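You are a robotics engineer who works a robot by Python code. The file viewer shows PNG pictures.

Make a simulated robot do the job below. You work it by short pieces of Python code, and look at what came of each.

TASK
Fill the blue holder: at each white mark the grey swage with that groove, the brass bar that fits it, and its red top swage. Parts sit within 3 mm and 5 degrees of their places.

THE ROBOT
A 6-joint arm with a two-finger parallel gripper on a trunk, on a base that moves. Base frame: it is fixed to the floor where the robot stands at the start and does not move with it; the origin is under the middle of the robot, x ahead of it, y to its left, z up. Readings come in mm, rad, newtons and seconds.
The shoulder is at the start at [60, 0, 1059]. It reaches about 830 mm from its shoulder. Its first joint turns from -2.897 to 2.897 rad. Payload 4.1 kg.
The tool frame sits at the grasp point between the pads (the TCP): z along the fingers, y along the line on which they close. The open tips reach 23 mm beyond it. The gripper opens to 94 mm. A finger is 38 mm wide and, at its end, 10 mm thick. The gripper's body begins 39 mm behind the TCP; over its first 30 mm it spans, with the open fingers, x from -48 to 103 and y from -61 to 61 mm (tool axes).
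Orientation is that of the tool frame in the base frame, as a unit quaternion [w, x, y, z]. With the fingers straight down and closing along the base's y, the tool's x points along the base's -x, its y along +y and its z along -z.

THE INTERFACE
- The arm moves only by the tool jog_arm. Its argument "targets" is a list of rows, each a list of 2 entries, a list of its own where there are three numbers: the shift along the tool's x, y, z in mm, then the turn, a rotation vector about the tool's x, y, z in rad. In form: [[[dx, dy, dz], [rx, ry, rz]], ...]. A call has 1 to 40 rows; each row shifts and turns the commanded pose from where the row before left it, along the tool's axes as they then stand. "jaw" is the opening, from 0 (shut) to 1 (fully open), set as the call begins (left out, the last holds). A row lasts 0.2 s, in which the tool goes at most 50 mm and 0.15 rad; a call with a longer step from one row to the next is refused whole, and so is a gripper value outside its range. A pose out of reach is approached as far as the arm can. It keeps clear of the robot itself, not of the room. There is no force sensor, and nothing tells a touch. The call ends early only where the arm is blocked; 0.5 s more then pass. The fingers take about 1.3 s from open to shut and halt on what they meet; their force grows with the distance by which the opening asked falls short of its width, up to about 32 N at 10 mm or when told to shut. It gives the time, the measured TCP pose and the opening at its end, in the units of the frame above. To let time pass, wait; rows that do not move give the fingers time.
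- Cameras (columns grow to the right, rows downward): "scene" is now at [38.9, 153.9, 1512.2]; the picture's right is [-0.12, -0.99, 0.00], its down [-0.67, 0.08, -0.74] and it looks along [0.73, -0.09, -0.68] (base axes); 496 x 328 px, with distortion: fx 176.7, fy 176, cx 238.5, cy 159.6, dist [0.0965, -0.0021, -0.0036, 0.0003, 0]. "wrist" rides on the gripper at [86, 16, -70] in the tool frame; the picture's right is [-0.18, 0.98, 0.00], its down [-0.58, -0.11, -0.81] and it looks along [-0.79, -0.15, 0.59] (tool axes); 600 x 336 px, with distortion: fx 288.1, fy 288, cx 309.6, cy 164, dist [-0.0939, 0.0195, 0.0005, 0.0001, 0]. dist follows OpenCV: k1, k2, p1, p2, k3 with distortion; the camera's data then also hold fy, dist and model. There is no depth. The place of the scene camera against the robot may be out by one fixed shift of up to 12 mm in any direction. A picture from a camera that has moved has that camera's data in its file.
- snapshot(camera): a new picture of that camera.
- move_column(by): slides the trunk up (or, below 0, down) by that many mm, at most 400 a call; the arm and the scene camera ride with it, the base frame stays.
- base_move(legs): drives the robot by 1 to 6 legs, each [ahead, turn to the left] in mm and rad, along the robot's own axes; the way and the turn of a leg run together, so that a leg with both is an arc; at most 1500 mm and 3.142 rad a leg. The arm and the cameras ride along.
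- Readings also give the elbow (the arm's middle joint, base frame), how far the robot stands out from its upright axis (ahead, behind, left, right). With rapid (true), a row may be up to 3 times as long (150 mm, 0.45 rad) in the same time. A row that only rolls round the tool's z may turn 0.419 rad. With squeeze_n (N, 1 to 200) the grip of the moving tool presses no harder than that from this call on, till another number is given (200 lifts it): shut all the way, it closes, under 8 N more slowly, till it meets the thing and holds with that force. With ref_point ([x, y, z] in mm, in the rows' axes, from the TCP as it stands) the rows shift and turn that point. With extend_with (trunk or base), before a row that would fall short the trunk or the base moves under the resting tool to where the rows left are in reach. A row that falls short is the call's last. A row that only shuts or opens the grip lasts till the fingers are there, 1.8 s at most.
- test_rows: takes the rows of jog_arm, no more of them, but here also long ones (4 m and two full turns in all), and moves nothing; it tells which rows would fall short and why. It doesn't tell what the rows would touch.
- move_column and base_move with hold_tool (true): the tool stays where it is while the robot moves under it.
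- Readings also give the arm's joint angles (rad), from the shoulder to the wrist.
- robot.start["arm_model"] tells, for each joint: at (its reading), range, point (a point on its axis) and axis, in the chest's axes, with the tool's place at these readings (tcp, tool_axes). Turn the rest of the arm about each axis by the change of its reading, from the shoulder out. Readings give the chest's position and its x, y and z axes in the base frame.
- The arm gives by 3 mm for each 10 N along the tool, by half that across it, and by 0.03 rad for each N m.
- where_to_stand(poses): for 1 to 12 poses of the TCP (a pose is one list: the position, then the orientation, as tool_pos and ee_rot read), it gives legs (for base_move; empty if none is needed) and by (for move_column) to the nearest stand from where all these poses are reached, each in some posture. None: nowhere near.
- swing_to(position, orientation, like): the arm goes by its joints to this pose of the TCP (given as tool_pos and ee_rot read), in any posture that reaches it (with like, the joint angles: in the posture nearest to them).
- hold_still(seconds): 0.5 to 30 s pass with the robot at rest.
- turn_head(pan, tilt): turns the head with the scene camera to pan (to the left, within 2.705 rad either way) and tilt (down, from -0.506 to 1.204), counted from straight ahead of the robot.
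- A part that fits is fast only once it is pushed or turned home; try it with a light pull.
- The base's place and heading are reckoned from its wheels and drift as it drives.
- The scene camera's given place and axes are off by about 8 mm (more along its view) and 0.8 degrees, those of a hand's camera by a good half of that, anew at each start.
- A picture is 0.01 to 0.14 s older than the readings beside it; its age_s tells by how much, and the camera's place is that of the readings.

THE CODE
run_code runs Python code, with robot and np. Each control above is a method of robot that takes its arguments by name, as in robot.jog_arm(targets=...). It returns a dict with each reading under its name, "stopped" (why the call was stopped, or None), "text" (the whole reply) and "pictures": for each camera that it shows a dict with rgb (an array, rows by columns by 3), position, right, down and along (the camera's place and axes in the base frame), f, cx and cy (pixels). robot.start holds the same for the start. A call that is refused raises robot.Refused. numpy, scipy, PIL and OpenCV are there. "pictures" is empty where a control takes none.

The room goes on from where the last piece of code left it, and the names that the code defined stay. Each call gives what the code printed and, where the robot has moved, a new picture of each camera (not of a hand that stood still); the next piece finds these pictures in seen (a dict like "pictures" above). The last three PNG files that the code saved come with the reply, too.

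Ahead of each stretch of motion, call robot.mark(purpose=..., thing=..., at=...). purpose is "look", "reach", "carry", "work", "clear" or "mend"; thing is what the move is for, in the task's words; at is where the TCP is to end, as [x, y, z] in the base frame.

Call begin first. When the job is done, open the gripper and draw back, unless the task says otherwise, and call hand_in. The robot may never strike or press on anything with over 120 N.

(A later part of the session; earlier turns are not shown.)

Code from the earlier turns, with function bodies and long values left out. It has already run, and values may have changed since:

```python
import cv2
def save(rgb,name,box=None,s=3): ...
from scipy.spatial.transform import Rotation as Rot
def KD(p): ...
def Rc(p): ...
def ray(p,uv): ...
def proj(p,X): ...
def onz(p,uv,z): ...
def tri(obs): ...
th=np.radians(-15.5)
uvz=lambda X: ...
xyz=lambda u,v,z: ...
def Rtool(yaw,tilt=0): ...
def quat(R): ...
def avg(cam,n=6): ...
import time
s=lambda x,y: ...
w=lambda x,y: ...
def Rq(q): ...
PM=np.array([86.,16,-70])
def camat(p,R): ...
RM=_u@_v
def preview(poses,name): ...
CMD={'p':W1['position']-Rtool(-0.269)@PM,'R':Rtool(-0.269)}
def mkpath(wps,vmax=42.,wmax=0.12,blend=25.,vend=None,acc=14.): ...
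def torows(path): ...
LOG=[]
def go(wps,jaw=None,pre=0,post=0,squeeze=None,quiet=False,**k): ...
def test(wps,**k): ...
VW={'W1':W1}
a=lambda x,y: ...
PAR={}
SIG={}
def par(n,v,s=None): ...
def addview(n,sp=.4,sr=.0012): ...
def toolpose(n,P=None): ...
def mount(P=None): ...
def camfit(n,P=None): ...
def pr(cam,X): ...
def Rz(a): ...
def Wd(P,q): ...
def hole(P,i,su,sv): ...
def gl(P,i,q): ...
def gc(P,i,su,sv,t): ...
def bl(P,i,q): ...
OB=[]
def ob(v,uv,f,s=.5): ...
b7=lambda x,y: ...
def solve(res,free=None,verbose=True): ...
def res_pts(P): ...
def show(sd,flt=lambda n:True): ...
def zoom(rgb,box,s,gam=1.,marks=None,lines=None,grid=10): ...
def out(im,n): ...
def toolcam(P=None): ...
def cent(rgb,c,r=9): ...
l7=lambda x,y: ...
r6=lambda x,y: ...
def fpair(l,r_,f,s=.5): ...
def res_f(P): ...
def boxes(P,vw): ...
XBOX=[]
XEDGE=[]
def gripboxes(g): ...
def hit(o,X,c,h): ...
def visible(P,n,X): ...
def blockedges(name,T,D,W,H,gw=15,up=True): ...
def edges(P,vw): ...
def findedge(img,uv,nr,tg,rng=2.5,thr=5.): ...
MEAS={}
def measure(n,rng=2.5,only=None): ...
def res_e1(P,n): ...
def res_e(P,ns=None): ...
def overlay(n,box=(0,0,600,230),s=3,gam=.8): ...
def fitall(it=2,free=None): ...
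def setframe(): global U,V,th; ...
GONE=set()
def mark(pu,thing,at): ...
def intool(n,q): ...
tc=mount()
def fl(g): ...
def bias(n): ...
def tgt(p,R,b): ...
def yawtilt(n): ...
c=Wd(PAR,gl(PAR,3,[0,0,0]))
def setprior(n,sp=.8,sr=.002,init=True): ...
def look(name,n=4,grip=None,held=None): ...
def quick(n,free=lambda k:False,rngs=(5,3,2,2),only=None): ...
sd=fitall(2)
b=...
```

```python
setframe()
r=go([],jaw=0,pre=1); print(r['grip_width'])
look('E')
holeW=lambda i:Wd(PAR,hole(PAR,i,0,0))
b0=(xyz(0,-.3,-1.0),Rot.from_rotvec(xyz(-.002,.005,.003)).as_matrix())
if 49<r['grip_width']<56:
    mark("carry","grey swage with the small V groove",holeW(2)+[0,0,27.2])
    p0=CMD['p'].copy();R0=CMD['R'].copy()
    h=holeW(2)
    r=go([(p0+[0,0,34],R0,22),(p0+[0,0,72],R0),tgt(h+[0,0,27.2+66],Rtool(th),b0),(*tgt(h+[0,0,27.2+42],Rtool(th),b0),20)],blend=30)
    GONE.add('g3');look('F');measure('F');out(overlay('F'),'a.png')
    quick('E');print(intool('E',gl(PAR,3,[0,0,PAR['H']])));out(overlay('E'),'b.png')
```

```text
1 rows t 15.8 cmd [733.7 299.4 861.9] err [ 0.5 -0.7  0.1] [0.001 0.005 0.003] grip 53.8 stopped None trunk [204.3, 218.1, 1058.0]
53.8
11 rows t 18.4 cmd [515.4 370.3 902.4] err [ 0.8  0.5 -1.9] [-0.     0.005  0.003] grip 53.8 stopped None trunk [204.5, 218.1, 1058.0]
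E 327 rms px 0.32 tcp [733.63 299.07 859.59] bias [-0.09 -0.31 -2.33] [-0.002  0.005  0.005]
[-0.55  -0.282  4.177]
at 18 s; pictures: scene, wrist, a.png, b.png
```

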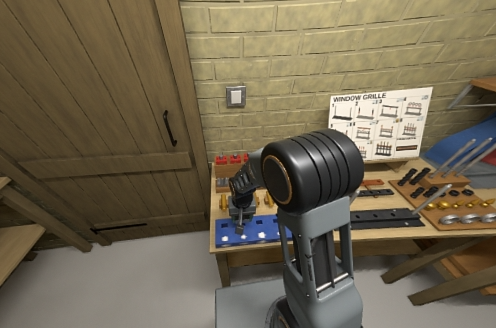

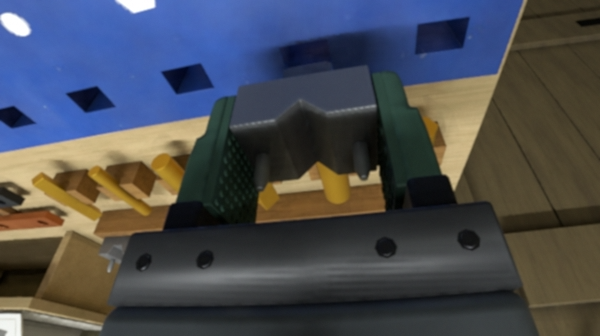

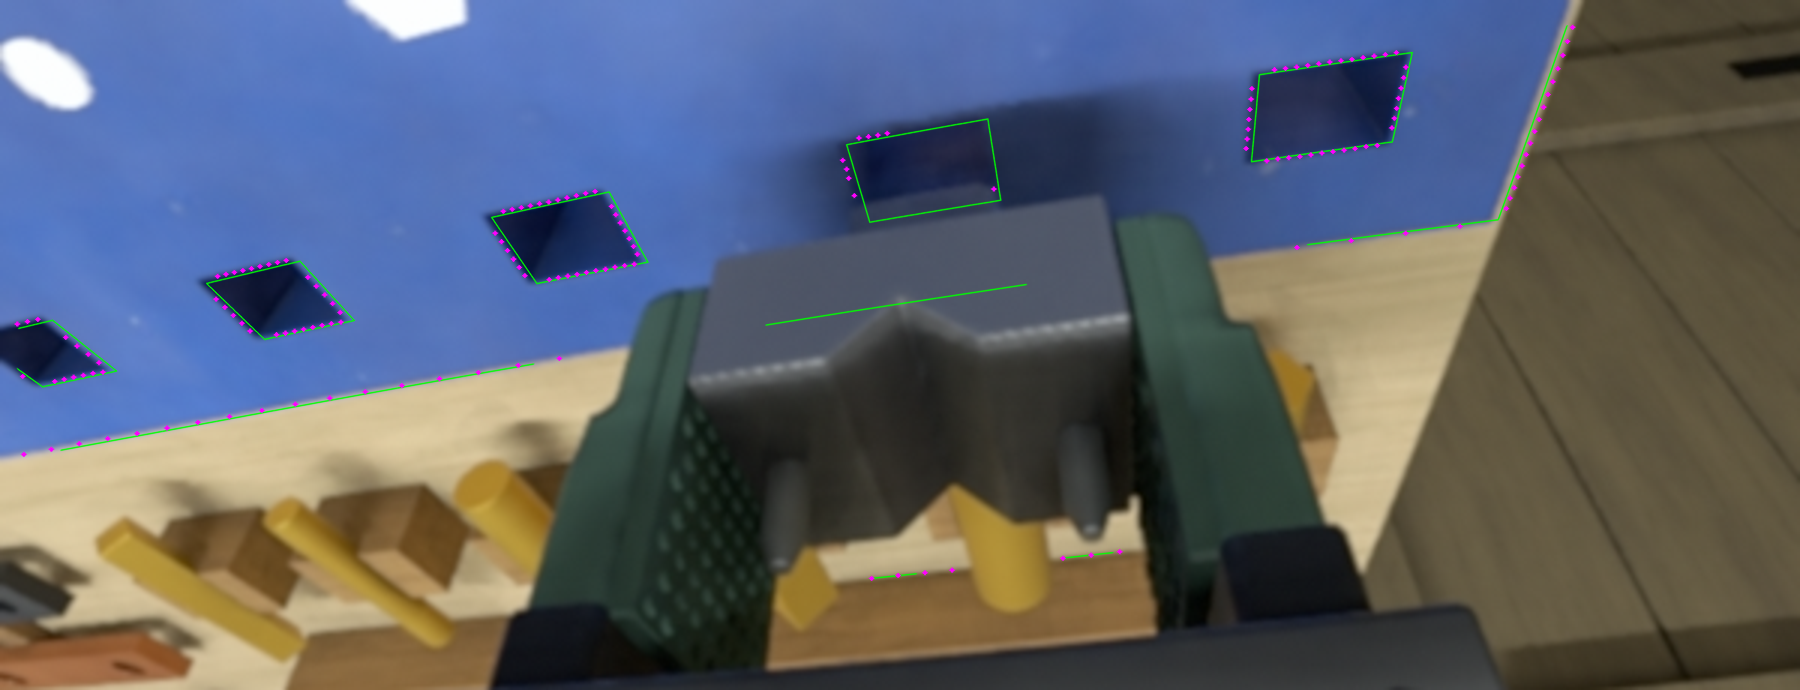

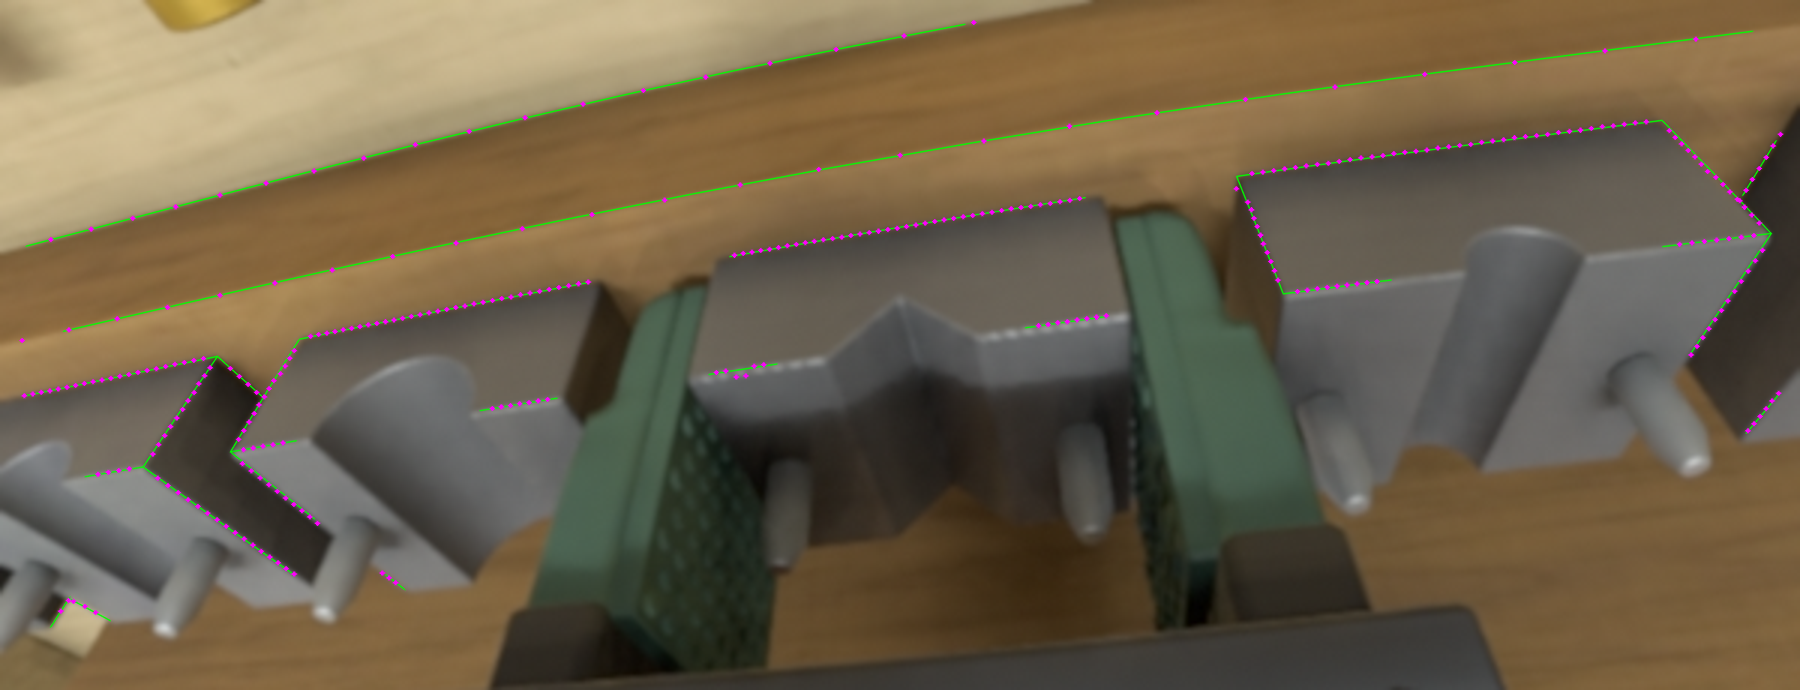

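```python
HG=[(np.array([-.5,0,15.7]),np.array([21.5,28,13.5])),(np.array([-.5,0,41]),np.array([10,14,16])),(np.array([0,0,-4]),np.array([5,26,10]))]
VW['F']['held']=HG
quick('F');sd=fitall(1);show(sd,lambda n:(n[0]!='b' or not n.endswith('_')) and n[:2] not in('s_','k_','st') and '.' not in n)
setframe()
def biases(ns):
  for n in ns:
    b=bias(n);print(n,uvz(b[0]).round(2),uvz(Rot.from_matrix(b[1]).as_rotvec()).round(4),'tp err',uvz(VW[n]['tp']-toolpose(n)[0]).round(2),'cam err',-uvz(np.array([PAR[f'{n}.p{k}'] for k in 'xyz'])).round(2))
biases('ABCDEF')
pt,Rt=toolpose('E');GH=(Rt.T@(Wd(PAR,gl(PAR,3,[0,0,0]))-pt),Rt.T@Rtool(th));print(GH[0],Rot.from_matrix(GH[1]).as_rotvec())
pt,Rt=toolpose('F');print('part bottom minus hole',uvz(pt+Rt@GH[0]-holeW(2)),yawtilt('F'))
tc=mount();Ls=[]
for L in (24,28): Ls.append(pr(tc,GH[0]+np.array([[7.5,-11.7,12],[7.5,-11.7,L],[7.5,11.7,L],[7.5,11.7,12]])))
cam=camfit('F');Ls.append(pr(cam,Wd(PAR,np.array([hole(PAR,2,*c) for c in [(-1,-1),(-1,1),(1,1),(1,-1),(-1,-1)]]))))
f8=avg('wrist',16)
out(np.vstack([zoom(np.clip(f8['rgb']*2,0,255),(250,25,380,85),10,.8),zoom(np.clip(f8['rgb']*2,0,255),(250,25,380,85),10,.8,lines=Ls)]),'a.png')
```

```text
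F 160 rms px 0.62 tcp [516.98 371.97 899.9 ] bias [ 1.61  1.62 -2.54] [-0.007  0.007  0.001]
{'W1': (133, 0.48), 'A': (213, 0.35), 'B': (174, 0.52), 'C': (401, 0.28), 'D': (363, 0.43), 'F': (160, 0.37), 'E': (328, 0.34)}
crx=-0.005529±0.00074  cpx=2.113±0.59  cry=0.008186±0.0013  cpy=0.6455±0.22  crz=0.00568±0.0016  cpz=-0.5478±0.81  psi=-0.3053±0.0017  bz=799.61±0.99  hu0=445.27±0.84  hu1=544.68±0.88  hv0=48.34±1.47  hv1=479.43±1.25  hz=832.80±1.04  hcu=515.16±0.85  hcv=440.72±1.18  P=71.06±0.25  ha=8.553±0.046  hb=12.67±0.06  gu0=703.98±0.87  gz=832.59±0.95  gv0=50.61±1.59  gv1=476.95±1.85  W=53.98±0.12  D=39.04±0.13  H=23.17±0.06  pv=19.76±0.18  pH=16.02±0.22  bL=78.69±1.33  gu1_=734.40±0.91  gv1_=441.02±1.25  gy1_=-0.001845±0.0033  gu2_=734.18±0.90  gv2_=369.94±1.20  gy2_=-0.0003891±0.0014  gu3_=734.11±0.89  gv3_=298.79±1.17  gy3_=0.002586±0.0016  gu4_=734.17±0.89  gv4_=227.57±1.16  gy4_=0.0009827±0.0015  gu5_=734.19±0.89  gv5_=156.57±1.17  gy5_=-0.001634±0.0017  gu6_=734.35±0.89  gv6_=85.90±1.20  gy6_=0.006255±0.0068  b3r=11.26±1.16  fx=18.00±0.26  ftz=22.38±0.58  fe=0.3417±0.28  fz2=-27.59±0.68  gu1=765.00±100.00  ru0=790.00±20.00  rz=895.00±20.00
A [ 0.97 -1.04  1.21] [0.001 0.004 0.003] tp err [ 0.58  0.95 -0.41] cam err [-0.59  0.34 -2.02]
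B [-0.72  0.84 -0.26] [-0.004  0.006  0.002] tp err [ 0.28 -0.94 -0.14] cam err [ 0.34 -0.59 -0.93]
C [ 0.35 -0.52 -0.61] [-0.001  0.005  0.003] tp err [ 0.13 -1.12  0.91] cam err [ 0.4  -0.25 -0.54]
D [-0.1  -0.33 -2.13] [-0.003  0.005  0.004] tp err [ 0.58 -0.48  2.11] cam err [1.35 2.45 0.08]
E [-0.12 -0.2  -2.01] [-0.002  0.004  0.004] tp err [ 0.67 -0.48  2.1 ] cam err [1.48 2.41 0.07]
F [ 1.09  1.16 -1.73] [-0.004  0.005  0.003] tp err [-0.28 -0.64 -0.21] cam err [-0.49 -0.19 -0.08]
[-0.479 -0.283 27.313] [-0.001 -0.     0.001]
part bottom minus hole [ 1.824  1.436 40.596] [-0.002 -0.    -0.001]
at 18 s; pictures: a.png
```

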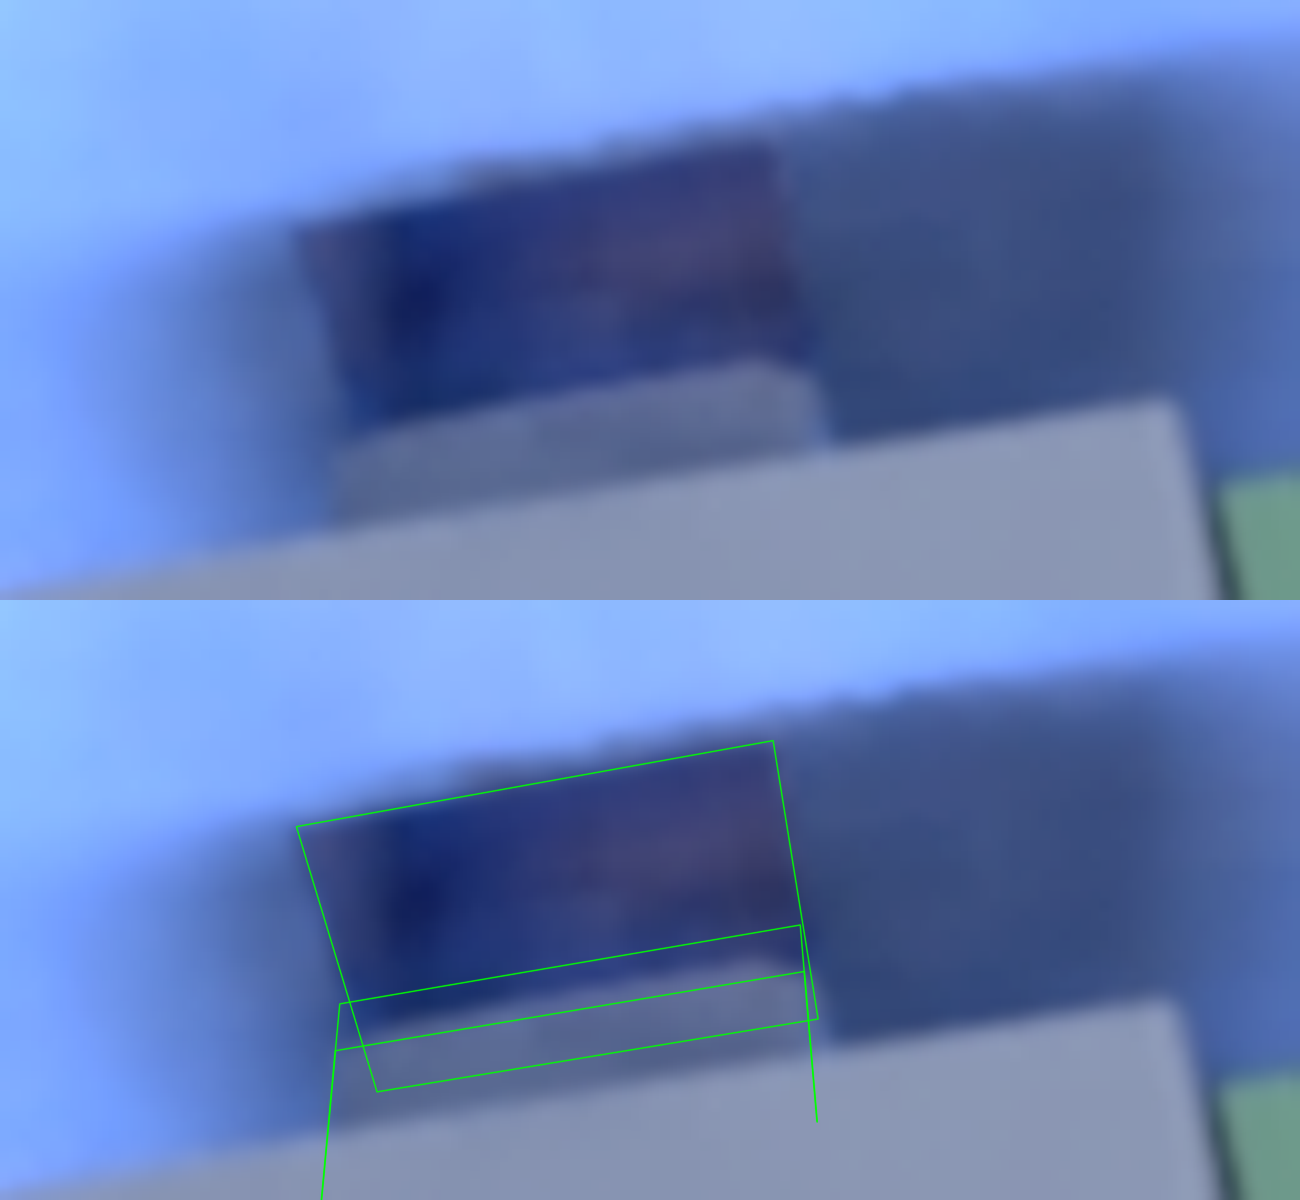

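```python
def place_cmd(n,partpos,GH,Rpart=None):
    """commanded pose that brings the held part's origin to partpos, with the bias seen in view n"""
    Rp=Rtool(th) if Rpart is None else Rpart
    Rt=Rp@GH[1].T; return tgt(partpos-Rt@GH[0],Rt,bias(n))
h=holeW(2)
r=go([(*place_cmd('F',h+[0,0,34],GH),6),(*place_cmd('F',h+[0,0,19],GH),7)],blend=3)
look('G',held=HG);VW['G']['gone'].add('h2');quick('G');pt,Rt=toolpose('G');print('part bottom minus hole',uvz(pt+Rt@GH[0]-holeW(2)),yawtilt('G'));out(overlay('G'),'a.png')
```

```text
4 rows t 19.6 cmd [513.6 368.8 880.8] err [ 0.9 -0.9 -1.3] [-0.001 -0.001 -0.001] grip 53.8 stopped None trunk [204.5, 218.0, 1058.0]
G 146 rms px 0.47 tcp [513.28 368.97 880.12] bias [-0.31  0.16 -0.72] [ 0.001 -0.001  0.004]
part bottom minus hole [-1.263 -0.841 20.008] [ 0.005 -0.005  0.003]
at 20 s; pictures: scene, wrist, a.png
```

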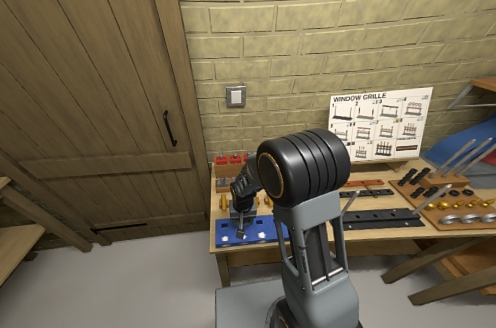

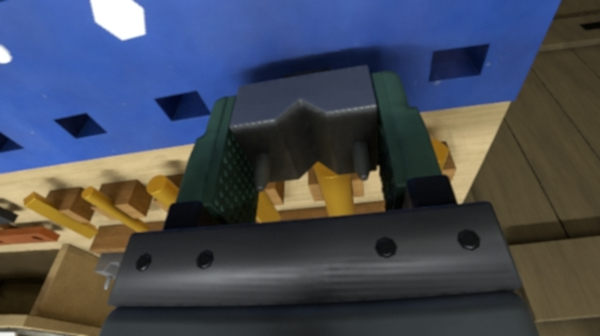

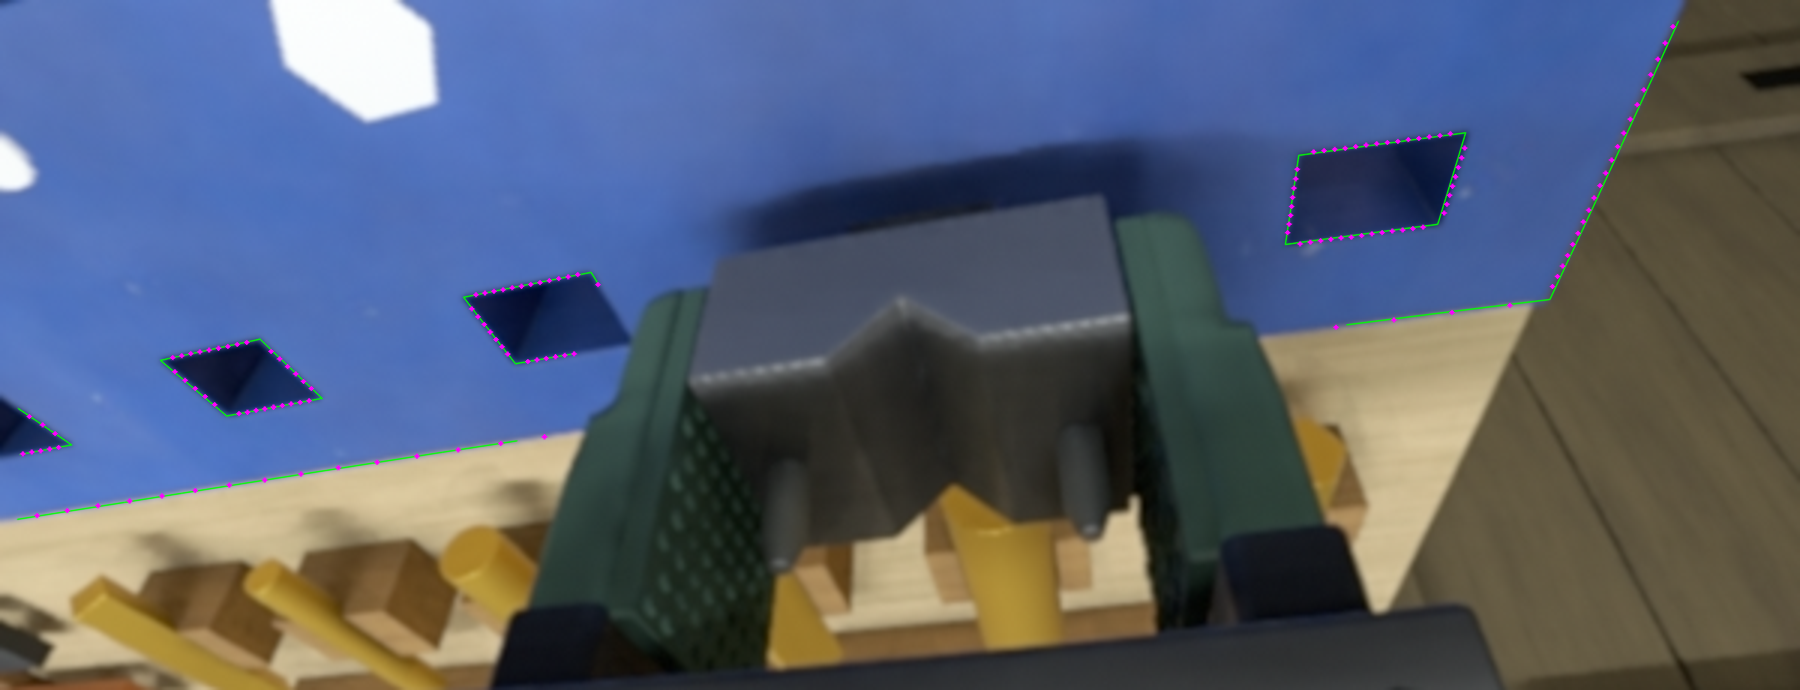

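```python
p1=CMD['p']+xyz(.9,.6,-21.2)
r=go([(p1,CMD['R'],8)])
look('H',held=HG);VW['H']['gone'].add('h2');quick('H');pt,Rt=toolpose('H');print('part bottom minus hole',uvz(pt+Rt@GH[0]-holeW(2)),yawtilt('H'));out(overlay('H'),'a.png')
```

```text
3 rows t 20.6 cmd [514.5 369.4 859.6] err [-0.8 -0.5  1.3] [-0.003  0.003  0.001] grip 53.8 stopped None trunk [204.1, 218.1, 1058.1]
H 146 rms px 0.5 tcp [513.37 369.33 861.17] bias [-1.13 -0.07  1.54] [-0.001  0.002  0.004]
part bottom minus hole [-1.241 -0.524  1.063] [ 0.003 -0.003  0.002]
at 21 s; pictures: scene, wrist, a.png
```

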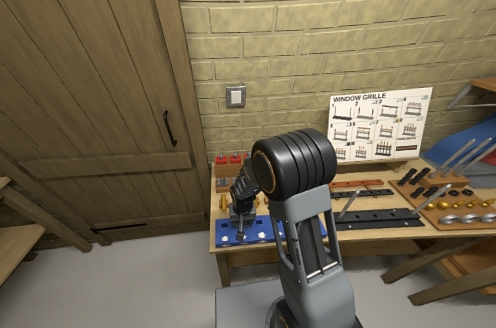

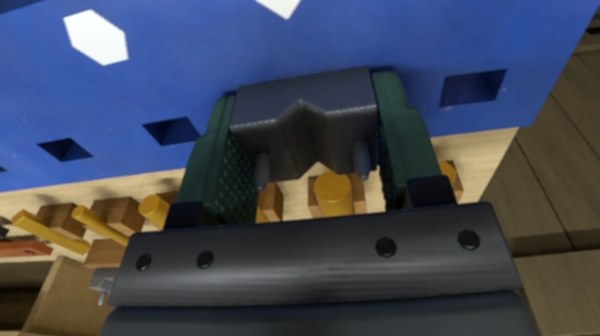

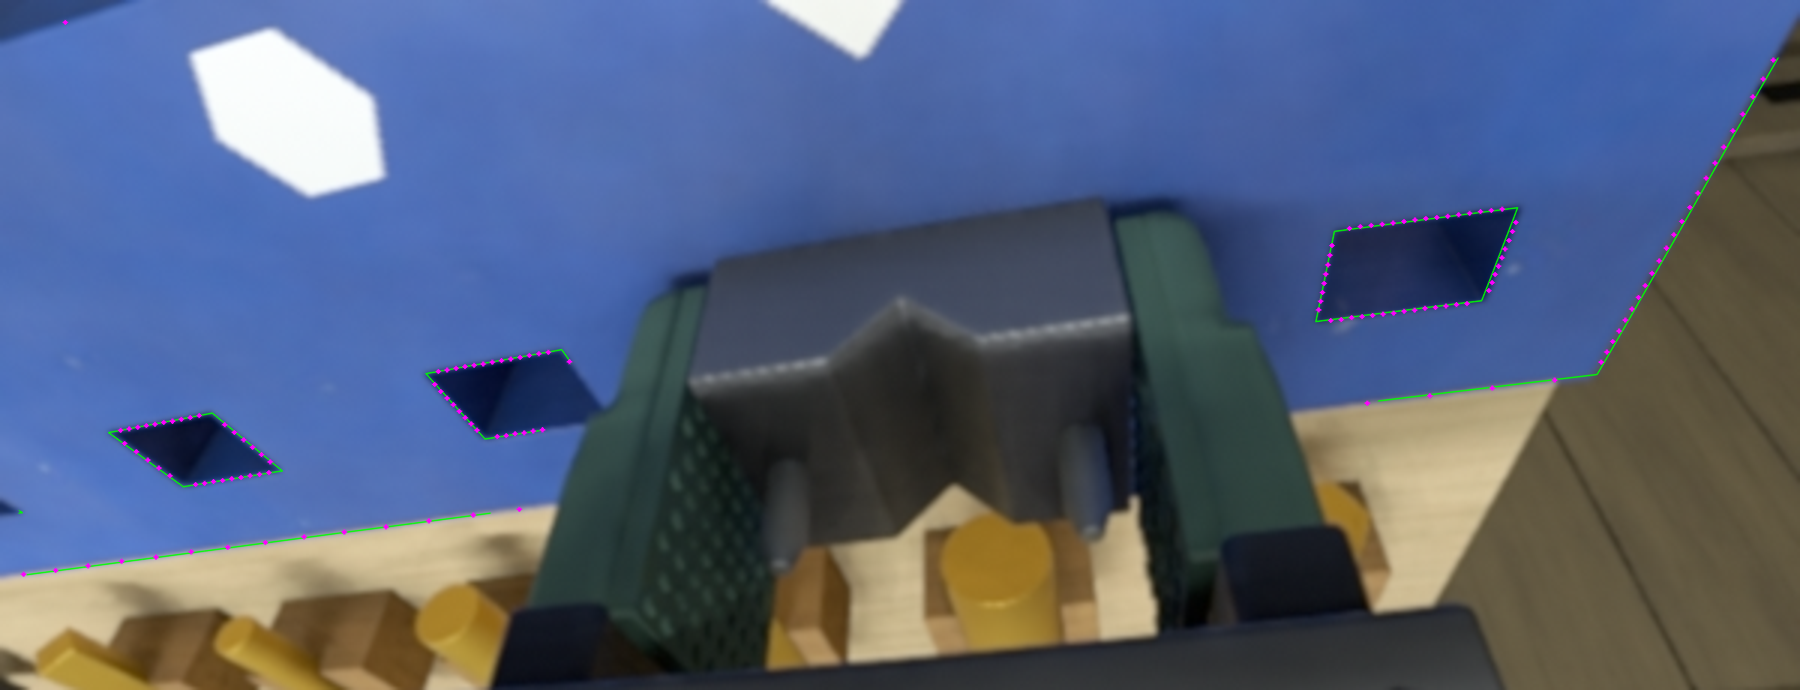

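```python
def rect(n,c,e1,e2,hw,hh,s=6,gain=1.):
    xs=np.arange(-hw*s,hw*s)/s;ys=np.arange(-hh*s,hh*s)/s
    X=np.asarray(c,float)+xs[None,:,None]*np.asarray(e1,float)+ys[:,None,None]*np.asarray(e2,float)
    uv=pr(camfit(n),Wd(PAR,X)).astype(np.float32)
    im=cv2.remap(VW[n]['rgb'].astype(np.float32),uv[...,0],uv[...,1],cv2.INTER_CUBIC)
    im=np.clip(im*gain,0,255).astype(np.uint8)
    for k in range(-int(hw//5)*5,int(hw)+1,5): cv2.line(im,(int((k+hw)*s),0),(int((k+hw)*s),14 if k%10==0 else 7),(0,255,0),1)
    for k in range(-int(hh//5)*5,int(hh)+1,5): cv2.line(im,(0,int((k+hh)*s)),(14 if k%10==0 else 7,int((k+hh)*s)),(0,255,0),1)
    cv2.circle(im,(int(hw*s),int(hh*s)),2,(0,255,0),-1)
    return im
Lf=[0,-1,0];Dn=[0,0,-1]
row1=np.hstack([rect('A',[461,PAR['hcv']-i*PAR['P'],PAR['hz']],Lf,[-1,0,0],25,18) for i in range(6)])
row2=np.hstack([rect(n,gl(PAR,i,[-PAR['D']/2,0,PAR['H']]),Lf,Dn,25,18,gain=1.4) for i,n in zip(range(1,7),['W1','D','D','D','C','W1'])])
row3=np.hstack([rect('B',bl(PAR,i,[-PAR['bL']/2,0,0]),Lf,Dn,25,18) for i in range(1,7)])
out(np.vstack([row1,row2,row3]),'a.png')
show(sd,lambda n:n[0]=='b')
```

```text
bz=799.61±0.99  bL=78.69±1.33  bu1_=631.46±7.16  bv1_=442.68±6.51  bz1_=824.88±8.85  by1_=9.108e-05±0.02  bu2_=630.12±5.23  bv2_=369.78±2.16  bz2_=826.49±6.05  by2_=0.0001263±0.02  bu3_=629.99±1.88  bv3_=299.17±1.18  bz3_=826.91±2.22  by3_=-0.006541±0.0097  bu4_=629.99±4.01  bv4_=227.92±2.80  bz4_=826.69±4.64  by4_=4.23e-05±0.02  bu5_=630.45±1.49  bv5_=156.71±1.75  bz5_=826.67±1.68  by5_=1.128e-05±0.02  bu6_=630.04±1.43  bv6_=85.38±1.92  bz6_=826.82±1.62  by6_=-1.512e-05±0.02  b3r=11.26±1.16
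at 21 s; pictures: a.png
```

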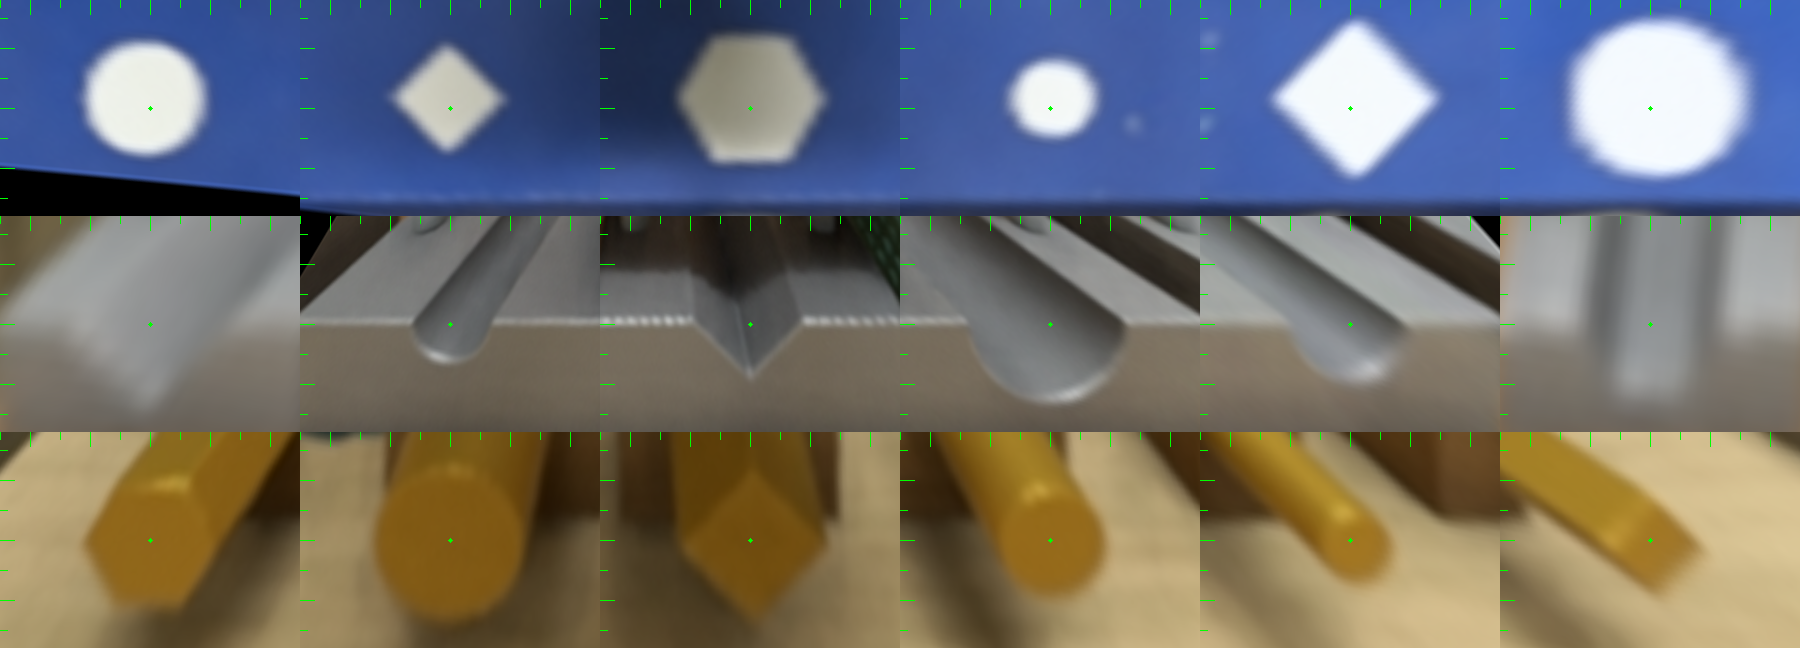

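```python
def pl(P,i,q): return np.array([P[f'pu{i}_'],P[f'pv{i}_'],P['hz']])+np.asarray(q,float)@Rz(P[f'py{i}_']).T
for i in range(1,7):
    q=hole(PAR,i,0,0);par(f'pu{i}_',q[0],1.5);par(f'pv{i}_',q[1],1.5);par(f'py{i}_',0,.02)
def xb_p(P,vw):
    Bx=[]
    for i in range(1,7):
        if f'P{i}' in vw['gone']:
            Bx.append((pl(P,i,[0,0,P['H']/2]),P[f'py{i}_'],np.array([P['D'],P['W'],P['H']])/2))
            for sv in(-1,1): Bx.append((pl(P,i,[0,sv*P['pv'],P['H']+P['pH']/2]),0,np.array([4,4,P['pH']/2+1])))
            if f'Q{i}' in vw['gone']: Bx.append((pl(P,i,[0,0,P['H']]),0,np.array([42,14.5,14.5])))
    return Bx
def xe_p(P,vw):
    E={}
    for i in range(1,7):
        if f'P{i}' in vw['gone']: E.update(blockedges(f'p{i}',lambda q:pl(P,i,q),P['D'],P['W'],P['H']))
    return E
XBOX[:]=[xb_p];XEDGE[:]=[xe_p]
ZG=27.6   # TCP height over the underside of a gripped grey swage
def nb(z=-1.2,u=0,v=-.2): return (xyz(u,v,z),Rot.from_rotvec(xyz(-.002,.004,.003)).as_matrix())
def hover_grey(g,name,txt):
    c=Wd(PAR,gl(PAR,g,[0,0,0]))
    mark("clear","grey swage",CMD['p']+[0,0,50])
    go([],jaw=62/94.1,pre=1,quiet=True)
    mark("reach",txt,c+[0,0,ZG])
    p0=CMD['p'].copy();R0=CMD['R'].copy()
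    go([(p0+[0,0,25],R0,20),(p0+[0,0,62],R0),tgt(c+[0,0,84],Rtool(th),nb()),(*tgt(c+[0,0,56],Rtool(th),nb()),20)],blend=30)
    look(name);quick(name);print('part in tool',intool(name,gl(PAR,g,[0,0,0])),yawtilt(name));out(overlay(name),'a.png')
GONE|={'h2','P2'}
hover_grey(1,'g1a',"grey swage with the large V groove")
```

```text
11 rows t 24.2 cmd [734.4 441.2 889.8] err [ 1.4  0.8 -1. ] [-0.002  0.002  0.003] grip 61.8 stopped None trunk [204.3, 218.1, 1058.0]
g1a 229 rms px 0.26 tcp [734.99 442.81 888.49] bias [ 0.59  1.59 -1.3 ] [-0.001  0.004  0.002]
part in tool [ 0.563 -1.865 55.897] [ 0.001  0.001 -0.001]
at 24 s; pictures: scene, wrist, a.png
```

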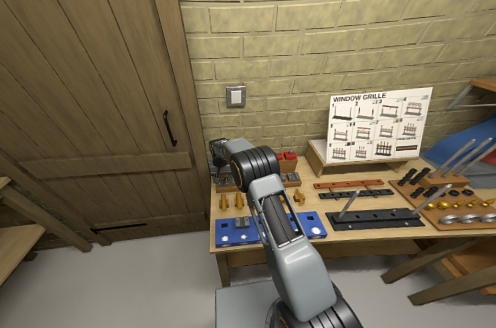

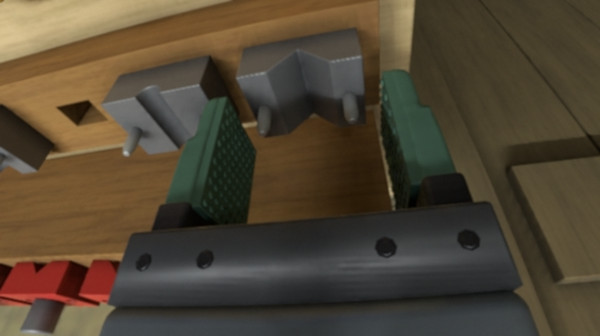

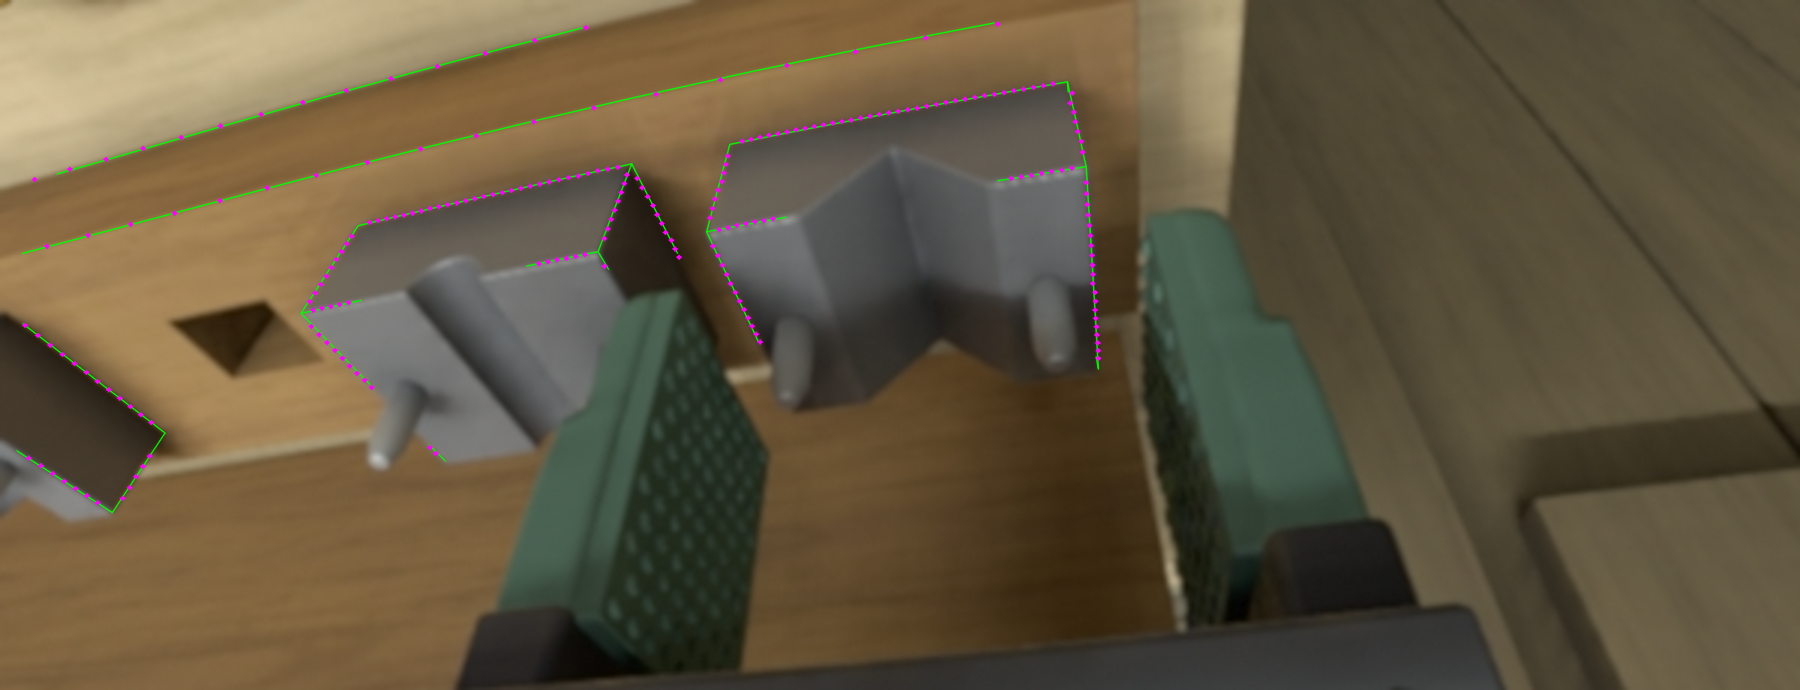

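```python
def isang(n): return n=='psi' or '.r' in n or n[:2] in('cr','gy','by','ry','py','qy','ty')
def gsolve(views,free=None,iters=4,extra=True,wpts=.5):
    names=[n for n in PAR if (free is None or free(n)) and ('.' not in n or n.split('.')[0] in views)]
    blocks={n:(lambda P,n=n:res_e1(P,n)/MEAS[n]['s']) for n in views if n in MEAS}
    if extra:
        def rp(P):
            C={n:camfit(n,P) for n in {o[0] for o in OB}}
            return wpts*np.concatenate([(pr(C[v],Wd(P,f(P)))-uv)/s for v,uv,f,s in OB])
        blocks['pts']=rp;blocks['fing']=res_f
    sg=np.array([SIG[n][1] or 100. for n in names]);m0=np.array([SIG[n][0] for n in names])
    dep={}
    for it in range(iters):
        x=np.array([PAR[n] for n in names]);Hh=np.diag(1/sg**2);g=(x-m0)/sg**2
        for bn,f in blocks.items():
            r0=f(PAR);J=np.zeros((len(r0),len(names)))
            cols=dep.get(bn) or [j for j,n in enumerate(names) if '.' not in n or n.split('.')[0]==bn or (bn=='pts' and n.split('.')[0] in {o[0] for o in OB})]
            for j in cols:
                n=names[j];e=1e-5 if isang(n) else 1e-3;PAR[n]+=e;J[:,j]=(f(PAR)-r0)/e;PAR[n]-=e
            dep[bn]=[j for j in cols if np.abs(J[:,j]).max()>1e-6]
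            wt=1/np.sqrt(1+(r0/1.0)**2) if bn not in('fing',) else np.ones(len(r0))
            Hh+=J.T@(J*wt[:,None]);g+=J.T@(wt*r0)
        dx=-np.linalg.solve(Hh,g)
        for n,d in zip(names,dx): PAR[n]+=float(d)
    return dict(zip(names,np.sqrt(np.diag(np.linalg.inv(Hh)))))
def fitall(it=1,views=None,free=None):
    views=views or list(VW)
    for _ in range(it):
        for n in views: measure(n,2.)
        sd=gsolve(views,free)
    setframe()
    print({n:round(float(np.sqrt(np.mean(res_e1(PAR,n)**2))),2) for n in views}); return sd
main=lambda n:(n[0]!='b' or not n.endswith('_')) and n[:2] not in('s_','k_','st') and '.' not in n
t0=time.time();sd=fitall(2);print(time.time()-t0);show(sd,main);biases(list(VW)[1:])
for n in 'FGH':
    pt,Rt=toolpose('E');GH=(Rt.T@(Wd(PAR,gl(PAR,3,[0,0,0]))-pt),Rt.T@Rtool(th))
    pt,Rt=toolpose(n);print('part bottom minus hole',uvz(pt+Rt@GH[0]-holeW(2)),yawtilt(n))
```

```text
{'W1': 0.35, 'A': 0.21, 'B': 0.45, 'C': 0.28, 'D': 0.34, 'E': 0.25, 'F': 0.54, 'G': 0.22, 'H': 0.24, 'g1a': 0.24}
15.929252624511719
crx=-0.005404±0.00062  cpx=2.134±0.56  cry=0.007637±0.0011  cpy=0.7173±0.2  crz=0.006336±0.0014  cpz=-0.5205±0.8  psi=-0.306±0.0015  bz=799.79±0.90  hu0=445.30±0.77  hu1=544.58±0.81  hv0=48.71±1.28  hv1=478.75±0.97  hz=832.72±0.94  hcu=515.09±0.79  hcv=440.86±0.93  P=71.03±0.21  ha=8.562±0.035  hb=12.67±0.05  gu0=703.88±0.80  gz=832.76±0.88  gv0=50.98±1.48  gv1=477.25±1.71  W=53.94±0.10  D=39.15±0.11  H=23.13±0.05  pv=19.77±0.18  pH=16.01±0.22  bL=78.75±1.33  gu1_=734.14±0.83  gv1_=441.25±1.06  gy1_=0.001311±0.0019  gu2_=734.09±0.82  gv2_=370.18±1.03  gy2_=-0.0007495±0.0012  gu3_=733.99±0.82  gv3_=299.04±1.01  gy3_=0.0002221±0.0015  gu4_=734.12±0.82  gv4_=227.88±1.00  gy4_=0.001181±0.0014  gu5_=734.15±0.82  gv5_=156.89±1.01  gy5_=-0.00223±0.0017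  gu6_=734.16±0.82  gv6_=86.23±1.04  gy6_=0.001436±0.0066  b3r=11.25±1.16  fx=17.98±0.22  ftz=22.37±0.58  fe=0.35±0.28  fz2=-27.59±0.68  gu1=765.00±100.00  ru0=790.00±20.00  rz=895.00±20.00  pu1_=515.16±1.50  pv1_=440.72±1.50  py1_=0±0.02  pu2_=515.16±1.50  pv2_=369.65±1.50  py2_=0±0.02  pu3_=515.16±1.50  pv3_=298.59±1.50  py3_=0±0.02  pu4_=515.16±1.50  pv4_=227.53±1.50  py4_=0±0.02  pu5_=515.16±1.50  pv5_=156.47±1.50  py5_=0±0.02  pu6_=515.16±1.50  pv6_=85.41±1.50  py6_=0±0.02
A [ 1.11 -0.94  0.58] [-0.     0.003  0.002] tp err [0.44 0.84 0.22] cam err [-0.73  0.23 -1.4 ]
B [-0.72  0.66 -0.33] [-0.004  0.006  0.003] tp err [ 0.27 -0.76 -0.07] cam err [ 0.34 -0.42 -0.86]
C [ 0.4  -0.73 -0.53] [-0.001  0.004  0.003] tp err [ 0.08 -0.9   0.83] cam err [ 0.34 -0.04 -0.63]
D [ 0.01 -0.58 -2.02] [-0.003  0.005  0.004] tp err [ 0.48 -0.22  2.  ] cam err [ 1.25  2.7  -0.02]
E [-0.02 -0.42 -1.91] [-0.002  0.005  0.004] tp err [ 0.56 -0.26  2.  ] cam err [ 1.37  2.63 -0.03]
F [ 1.42  1.   -2.12] [-0.006  0.005  0.002] tp err [-0.61 -0.48  0.19] cam err [-0.83 -0.04  0.31]
G [ 0.09  0.09 -1.19] [-0.001 -0.001  0.003] tp err [ 0.84 -1.04 -0.15] cam err [ 0.5   0.68 -1.4 ]
H [-0.7  -0.13  1.11] [-0.003  0.001  0.002] tp err [-0.14 -0.33  0.15] cam err [ 0.4   0.68 -0.72]
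g1a [ 0.69  1.29 -1.33] [-0.001  0.005  0.003] tp err [ 0.69 -0.53  0.34] cam err [ 1.02 -0.28  0.13]
part bottom minus hole [ 1.946  1.4   40.357] [-0.004  0.    -0.001]
part bottom minus hole [-1.045 -0.822 19.692] [ 0.003 -0.005  0.002]
part bottom minus hole [-0.991 -0.495  0.79 ] [ 0.001 -0.003  0.001]
at 24 s; pictures: none, as the robot has not moved
```

```python
def blendb(n,prior,k=.75):
    b=bias(n); rv=k*Rot.from_matrix(b[1]).as_rotvec()+(1-k)*Rot.from_matrix(prior[1]).as_rotvec()
    return (k*b[0]+(1-k)*prior[0],Rot.from_rotvec(rv).as_matrix())
def take_grey(g,st,n,txt):
    global GH
    c=Wd(PAR,gl(PAR,g,[0,0,0]));b=blendb(n+'a',nb(-2.5))
    go([(*tgt(c+[0,0,50],Rtool(th),b),10),(*tgt(c+[0,0,ZG],Rtool(th),b),12)],blend=3)
    look(n+'b');quick(n+'b');e=intool(n+'b',gl(PAR,g,[0,0,0]));print('part in tool',e,yawtilt(n+'b'))
    if abs(e[1])>1.6 or abs(e[2]-ZG)>2.5: out(overlay(n+'b'),'a.png');return False
    r=go([],jaw=0,pre=1);
    look(n+'c');quick(n+'c',lambda k:k in(f'gu{g}_',) and False)
    pt,Rt=toolpose(n+'c');GH=(Rt.T@(Wd(PAR,gl(PAR,g,[0,0,0]))-pt),Rt.T@Rtool(th));print('GH',GH[0],Rot.from_matrix(GH[1]).as_rotvec())
    GH[0][1]=-.28
    if not 51<r['grip_width']<56: return False
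    h=holeW(st);mark("carry",txt,h+[0,0,ZG])
    p0=CMD['p'].copy();R0=CMD['R'].copy();Rt=Rtool(th)@GH[1].T;o=-Rt@GH[0];b=nb(-1.6,.6,0)
    go([(p0+[0,0,34],R0,22),(p0+[0,0,88],R0),tgt(h+o+[0,0,84],Rt,b),(*tgt(h+o+[0,0,36],Rt,b),18)],blend=24)
    GONE.add(f'g{g}');GONE.add(f'h{st}');look(n+'d',held=HG);quick(n+'d')
    pt,Rt=toolpose(n+'d');print('part bottom minus hole',uvz(pt+Rt@GH[0]-h),uvz(Rot.from_matrix(Rt@GH[1]@Rtool(th).T).as_rotvec()))
    out(overlay(n+'d'),'a.png')
    d=np.abs(VW[n+'d']['rgb'][75:125,245:370].mean(2)-VW[n+'c']['rgb'][75:125,245:370].mean(2)).mean()
    out(np.hstack([zoom(VW[n+k]['rgb'],(210,40,400,200),4,.7) for k in 'cd']),'b.png');return True
take_grey(1,5,'g1',"grey swage with the large V groove")
```

```text
3 rows t 25.2 cmd [733.6 440.3 862. ] err [ 1.7 -0.4 -1. ] [-0.001  0.003  0.004] grip 61.8 stopped None trunk [204.4, 218.1, 1058.0]
g1b 220 rms px 0.34 tcp [734.52 440.85 860.18] bias [ 0.89  0.52 -1.8 ] [-0.001  0.004  0.003]
part in tool [ 0.385  0.391 27.421] [ 0. -0. -0.]
1 rows t 26.2 cmd [733.6 440.3 862. ] err [ 1.4 -0.3 -1. ] [-0.001  0.003  0.004] grip 53.9 stopped None trunk [204.2, 218.1, 1058.0]
g1c 173 rms px 0.25 tcp [734.3  440.7  860.09] bias [ 0.67  0.37 -1.89] [-0.001  0.004  0.003]
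GH [ 0.166  0.538 27.332] [ 0.  0. -0.]
16 rows t 29.8 cmd [514.6 157.  897.7] err [ 1.2 -0.2 -0.5] [-0.002  0.002  0.004] grip 53.9 stopped None trunk [204.5, 217.9, 1058.0]
g1d 155 rms px 0.22 tcp [515.21 157.03 896.58] bias [ 0.56  0.03 -1.07] [-0.     0.002  0.007]
part bottom minus hole [ 0.023  0.075 36.527] [ 0.002 -0.002  0.004]
at 30 s; pictures: scene, wrist, a.png, b.png
```

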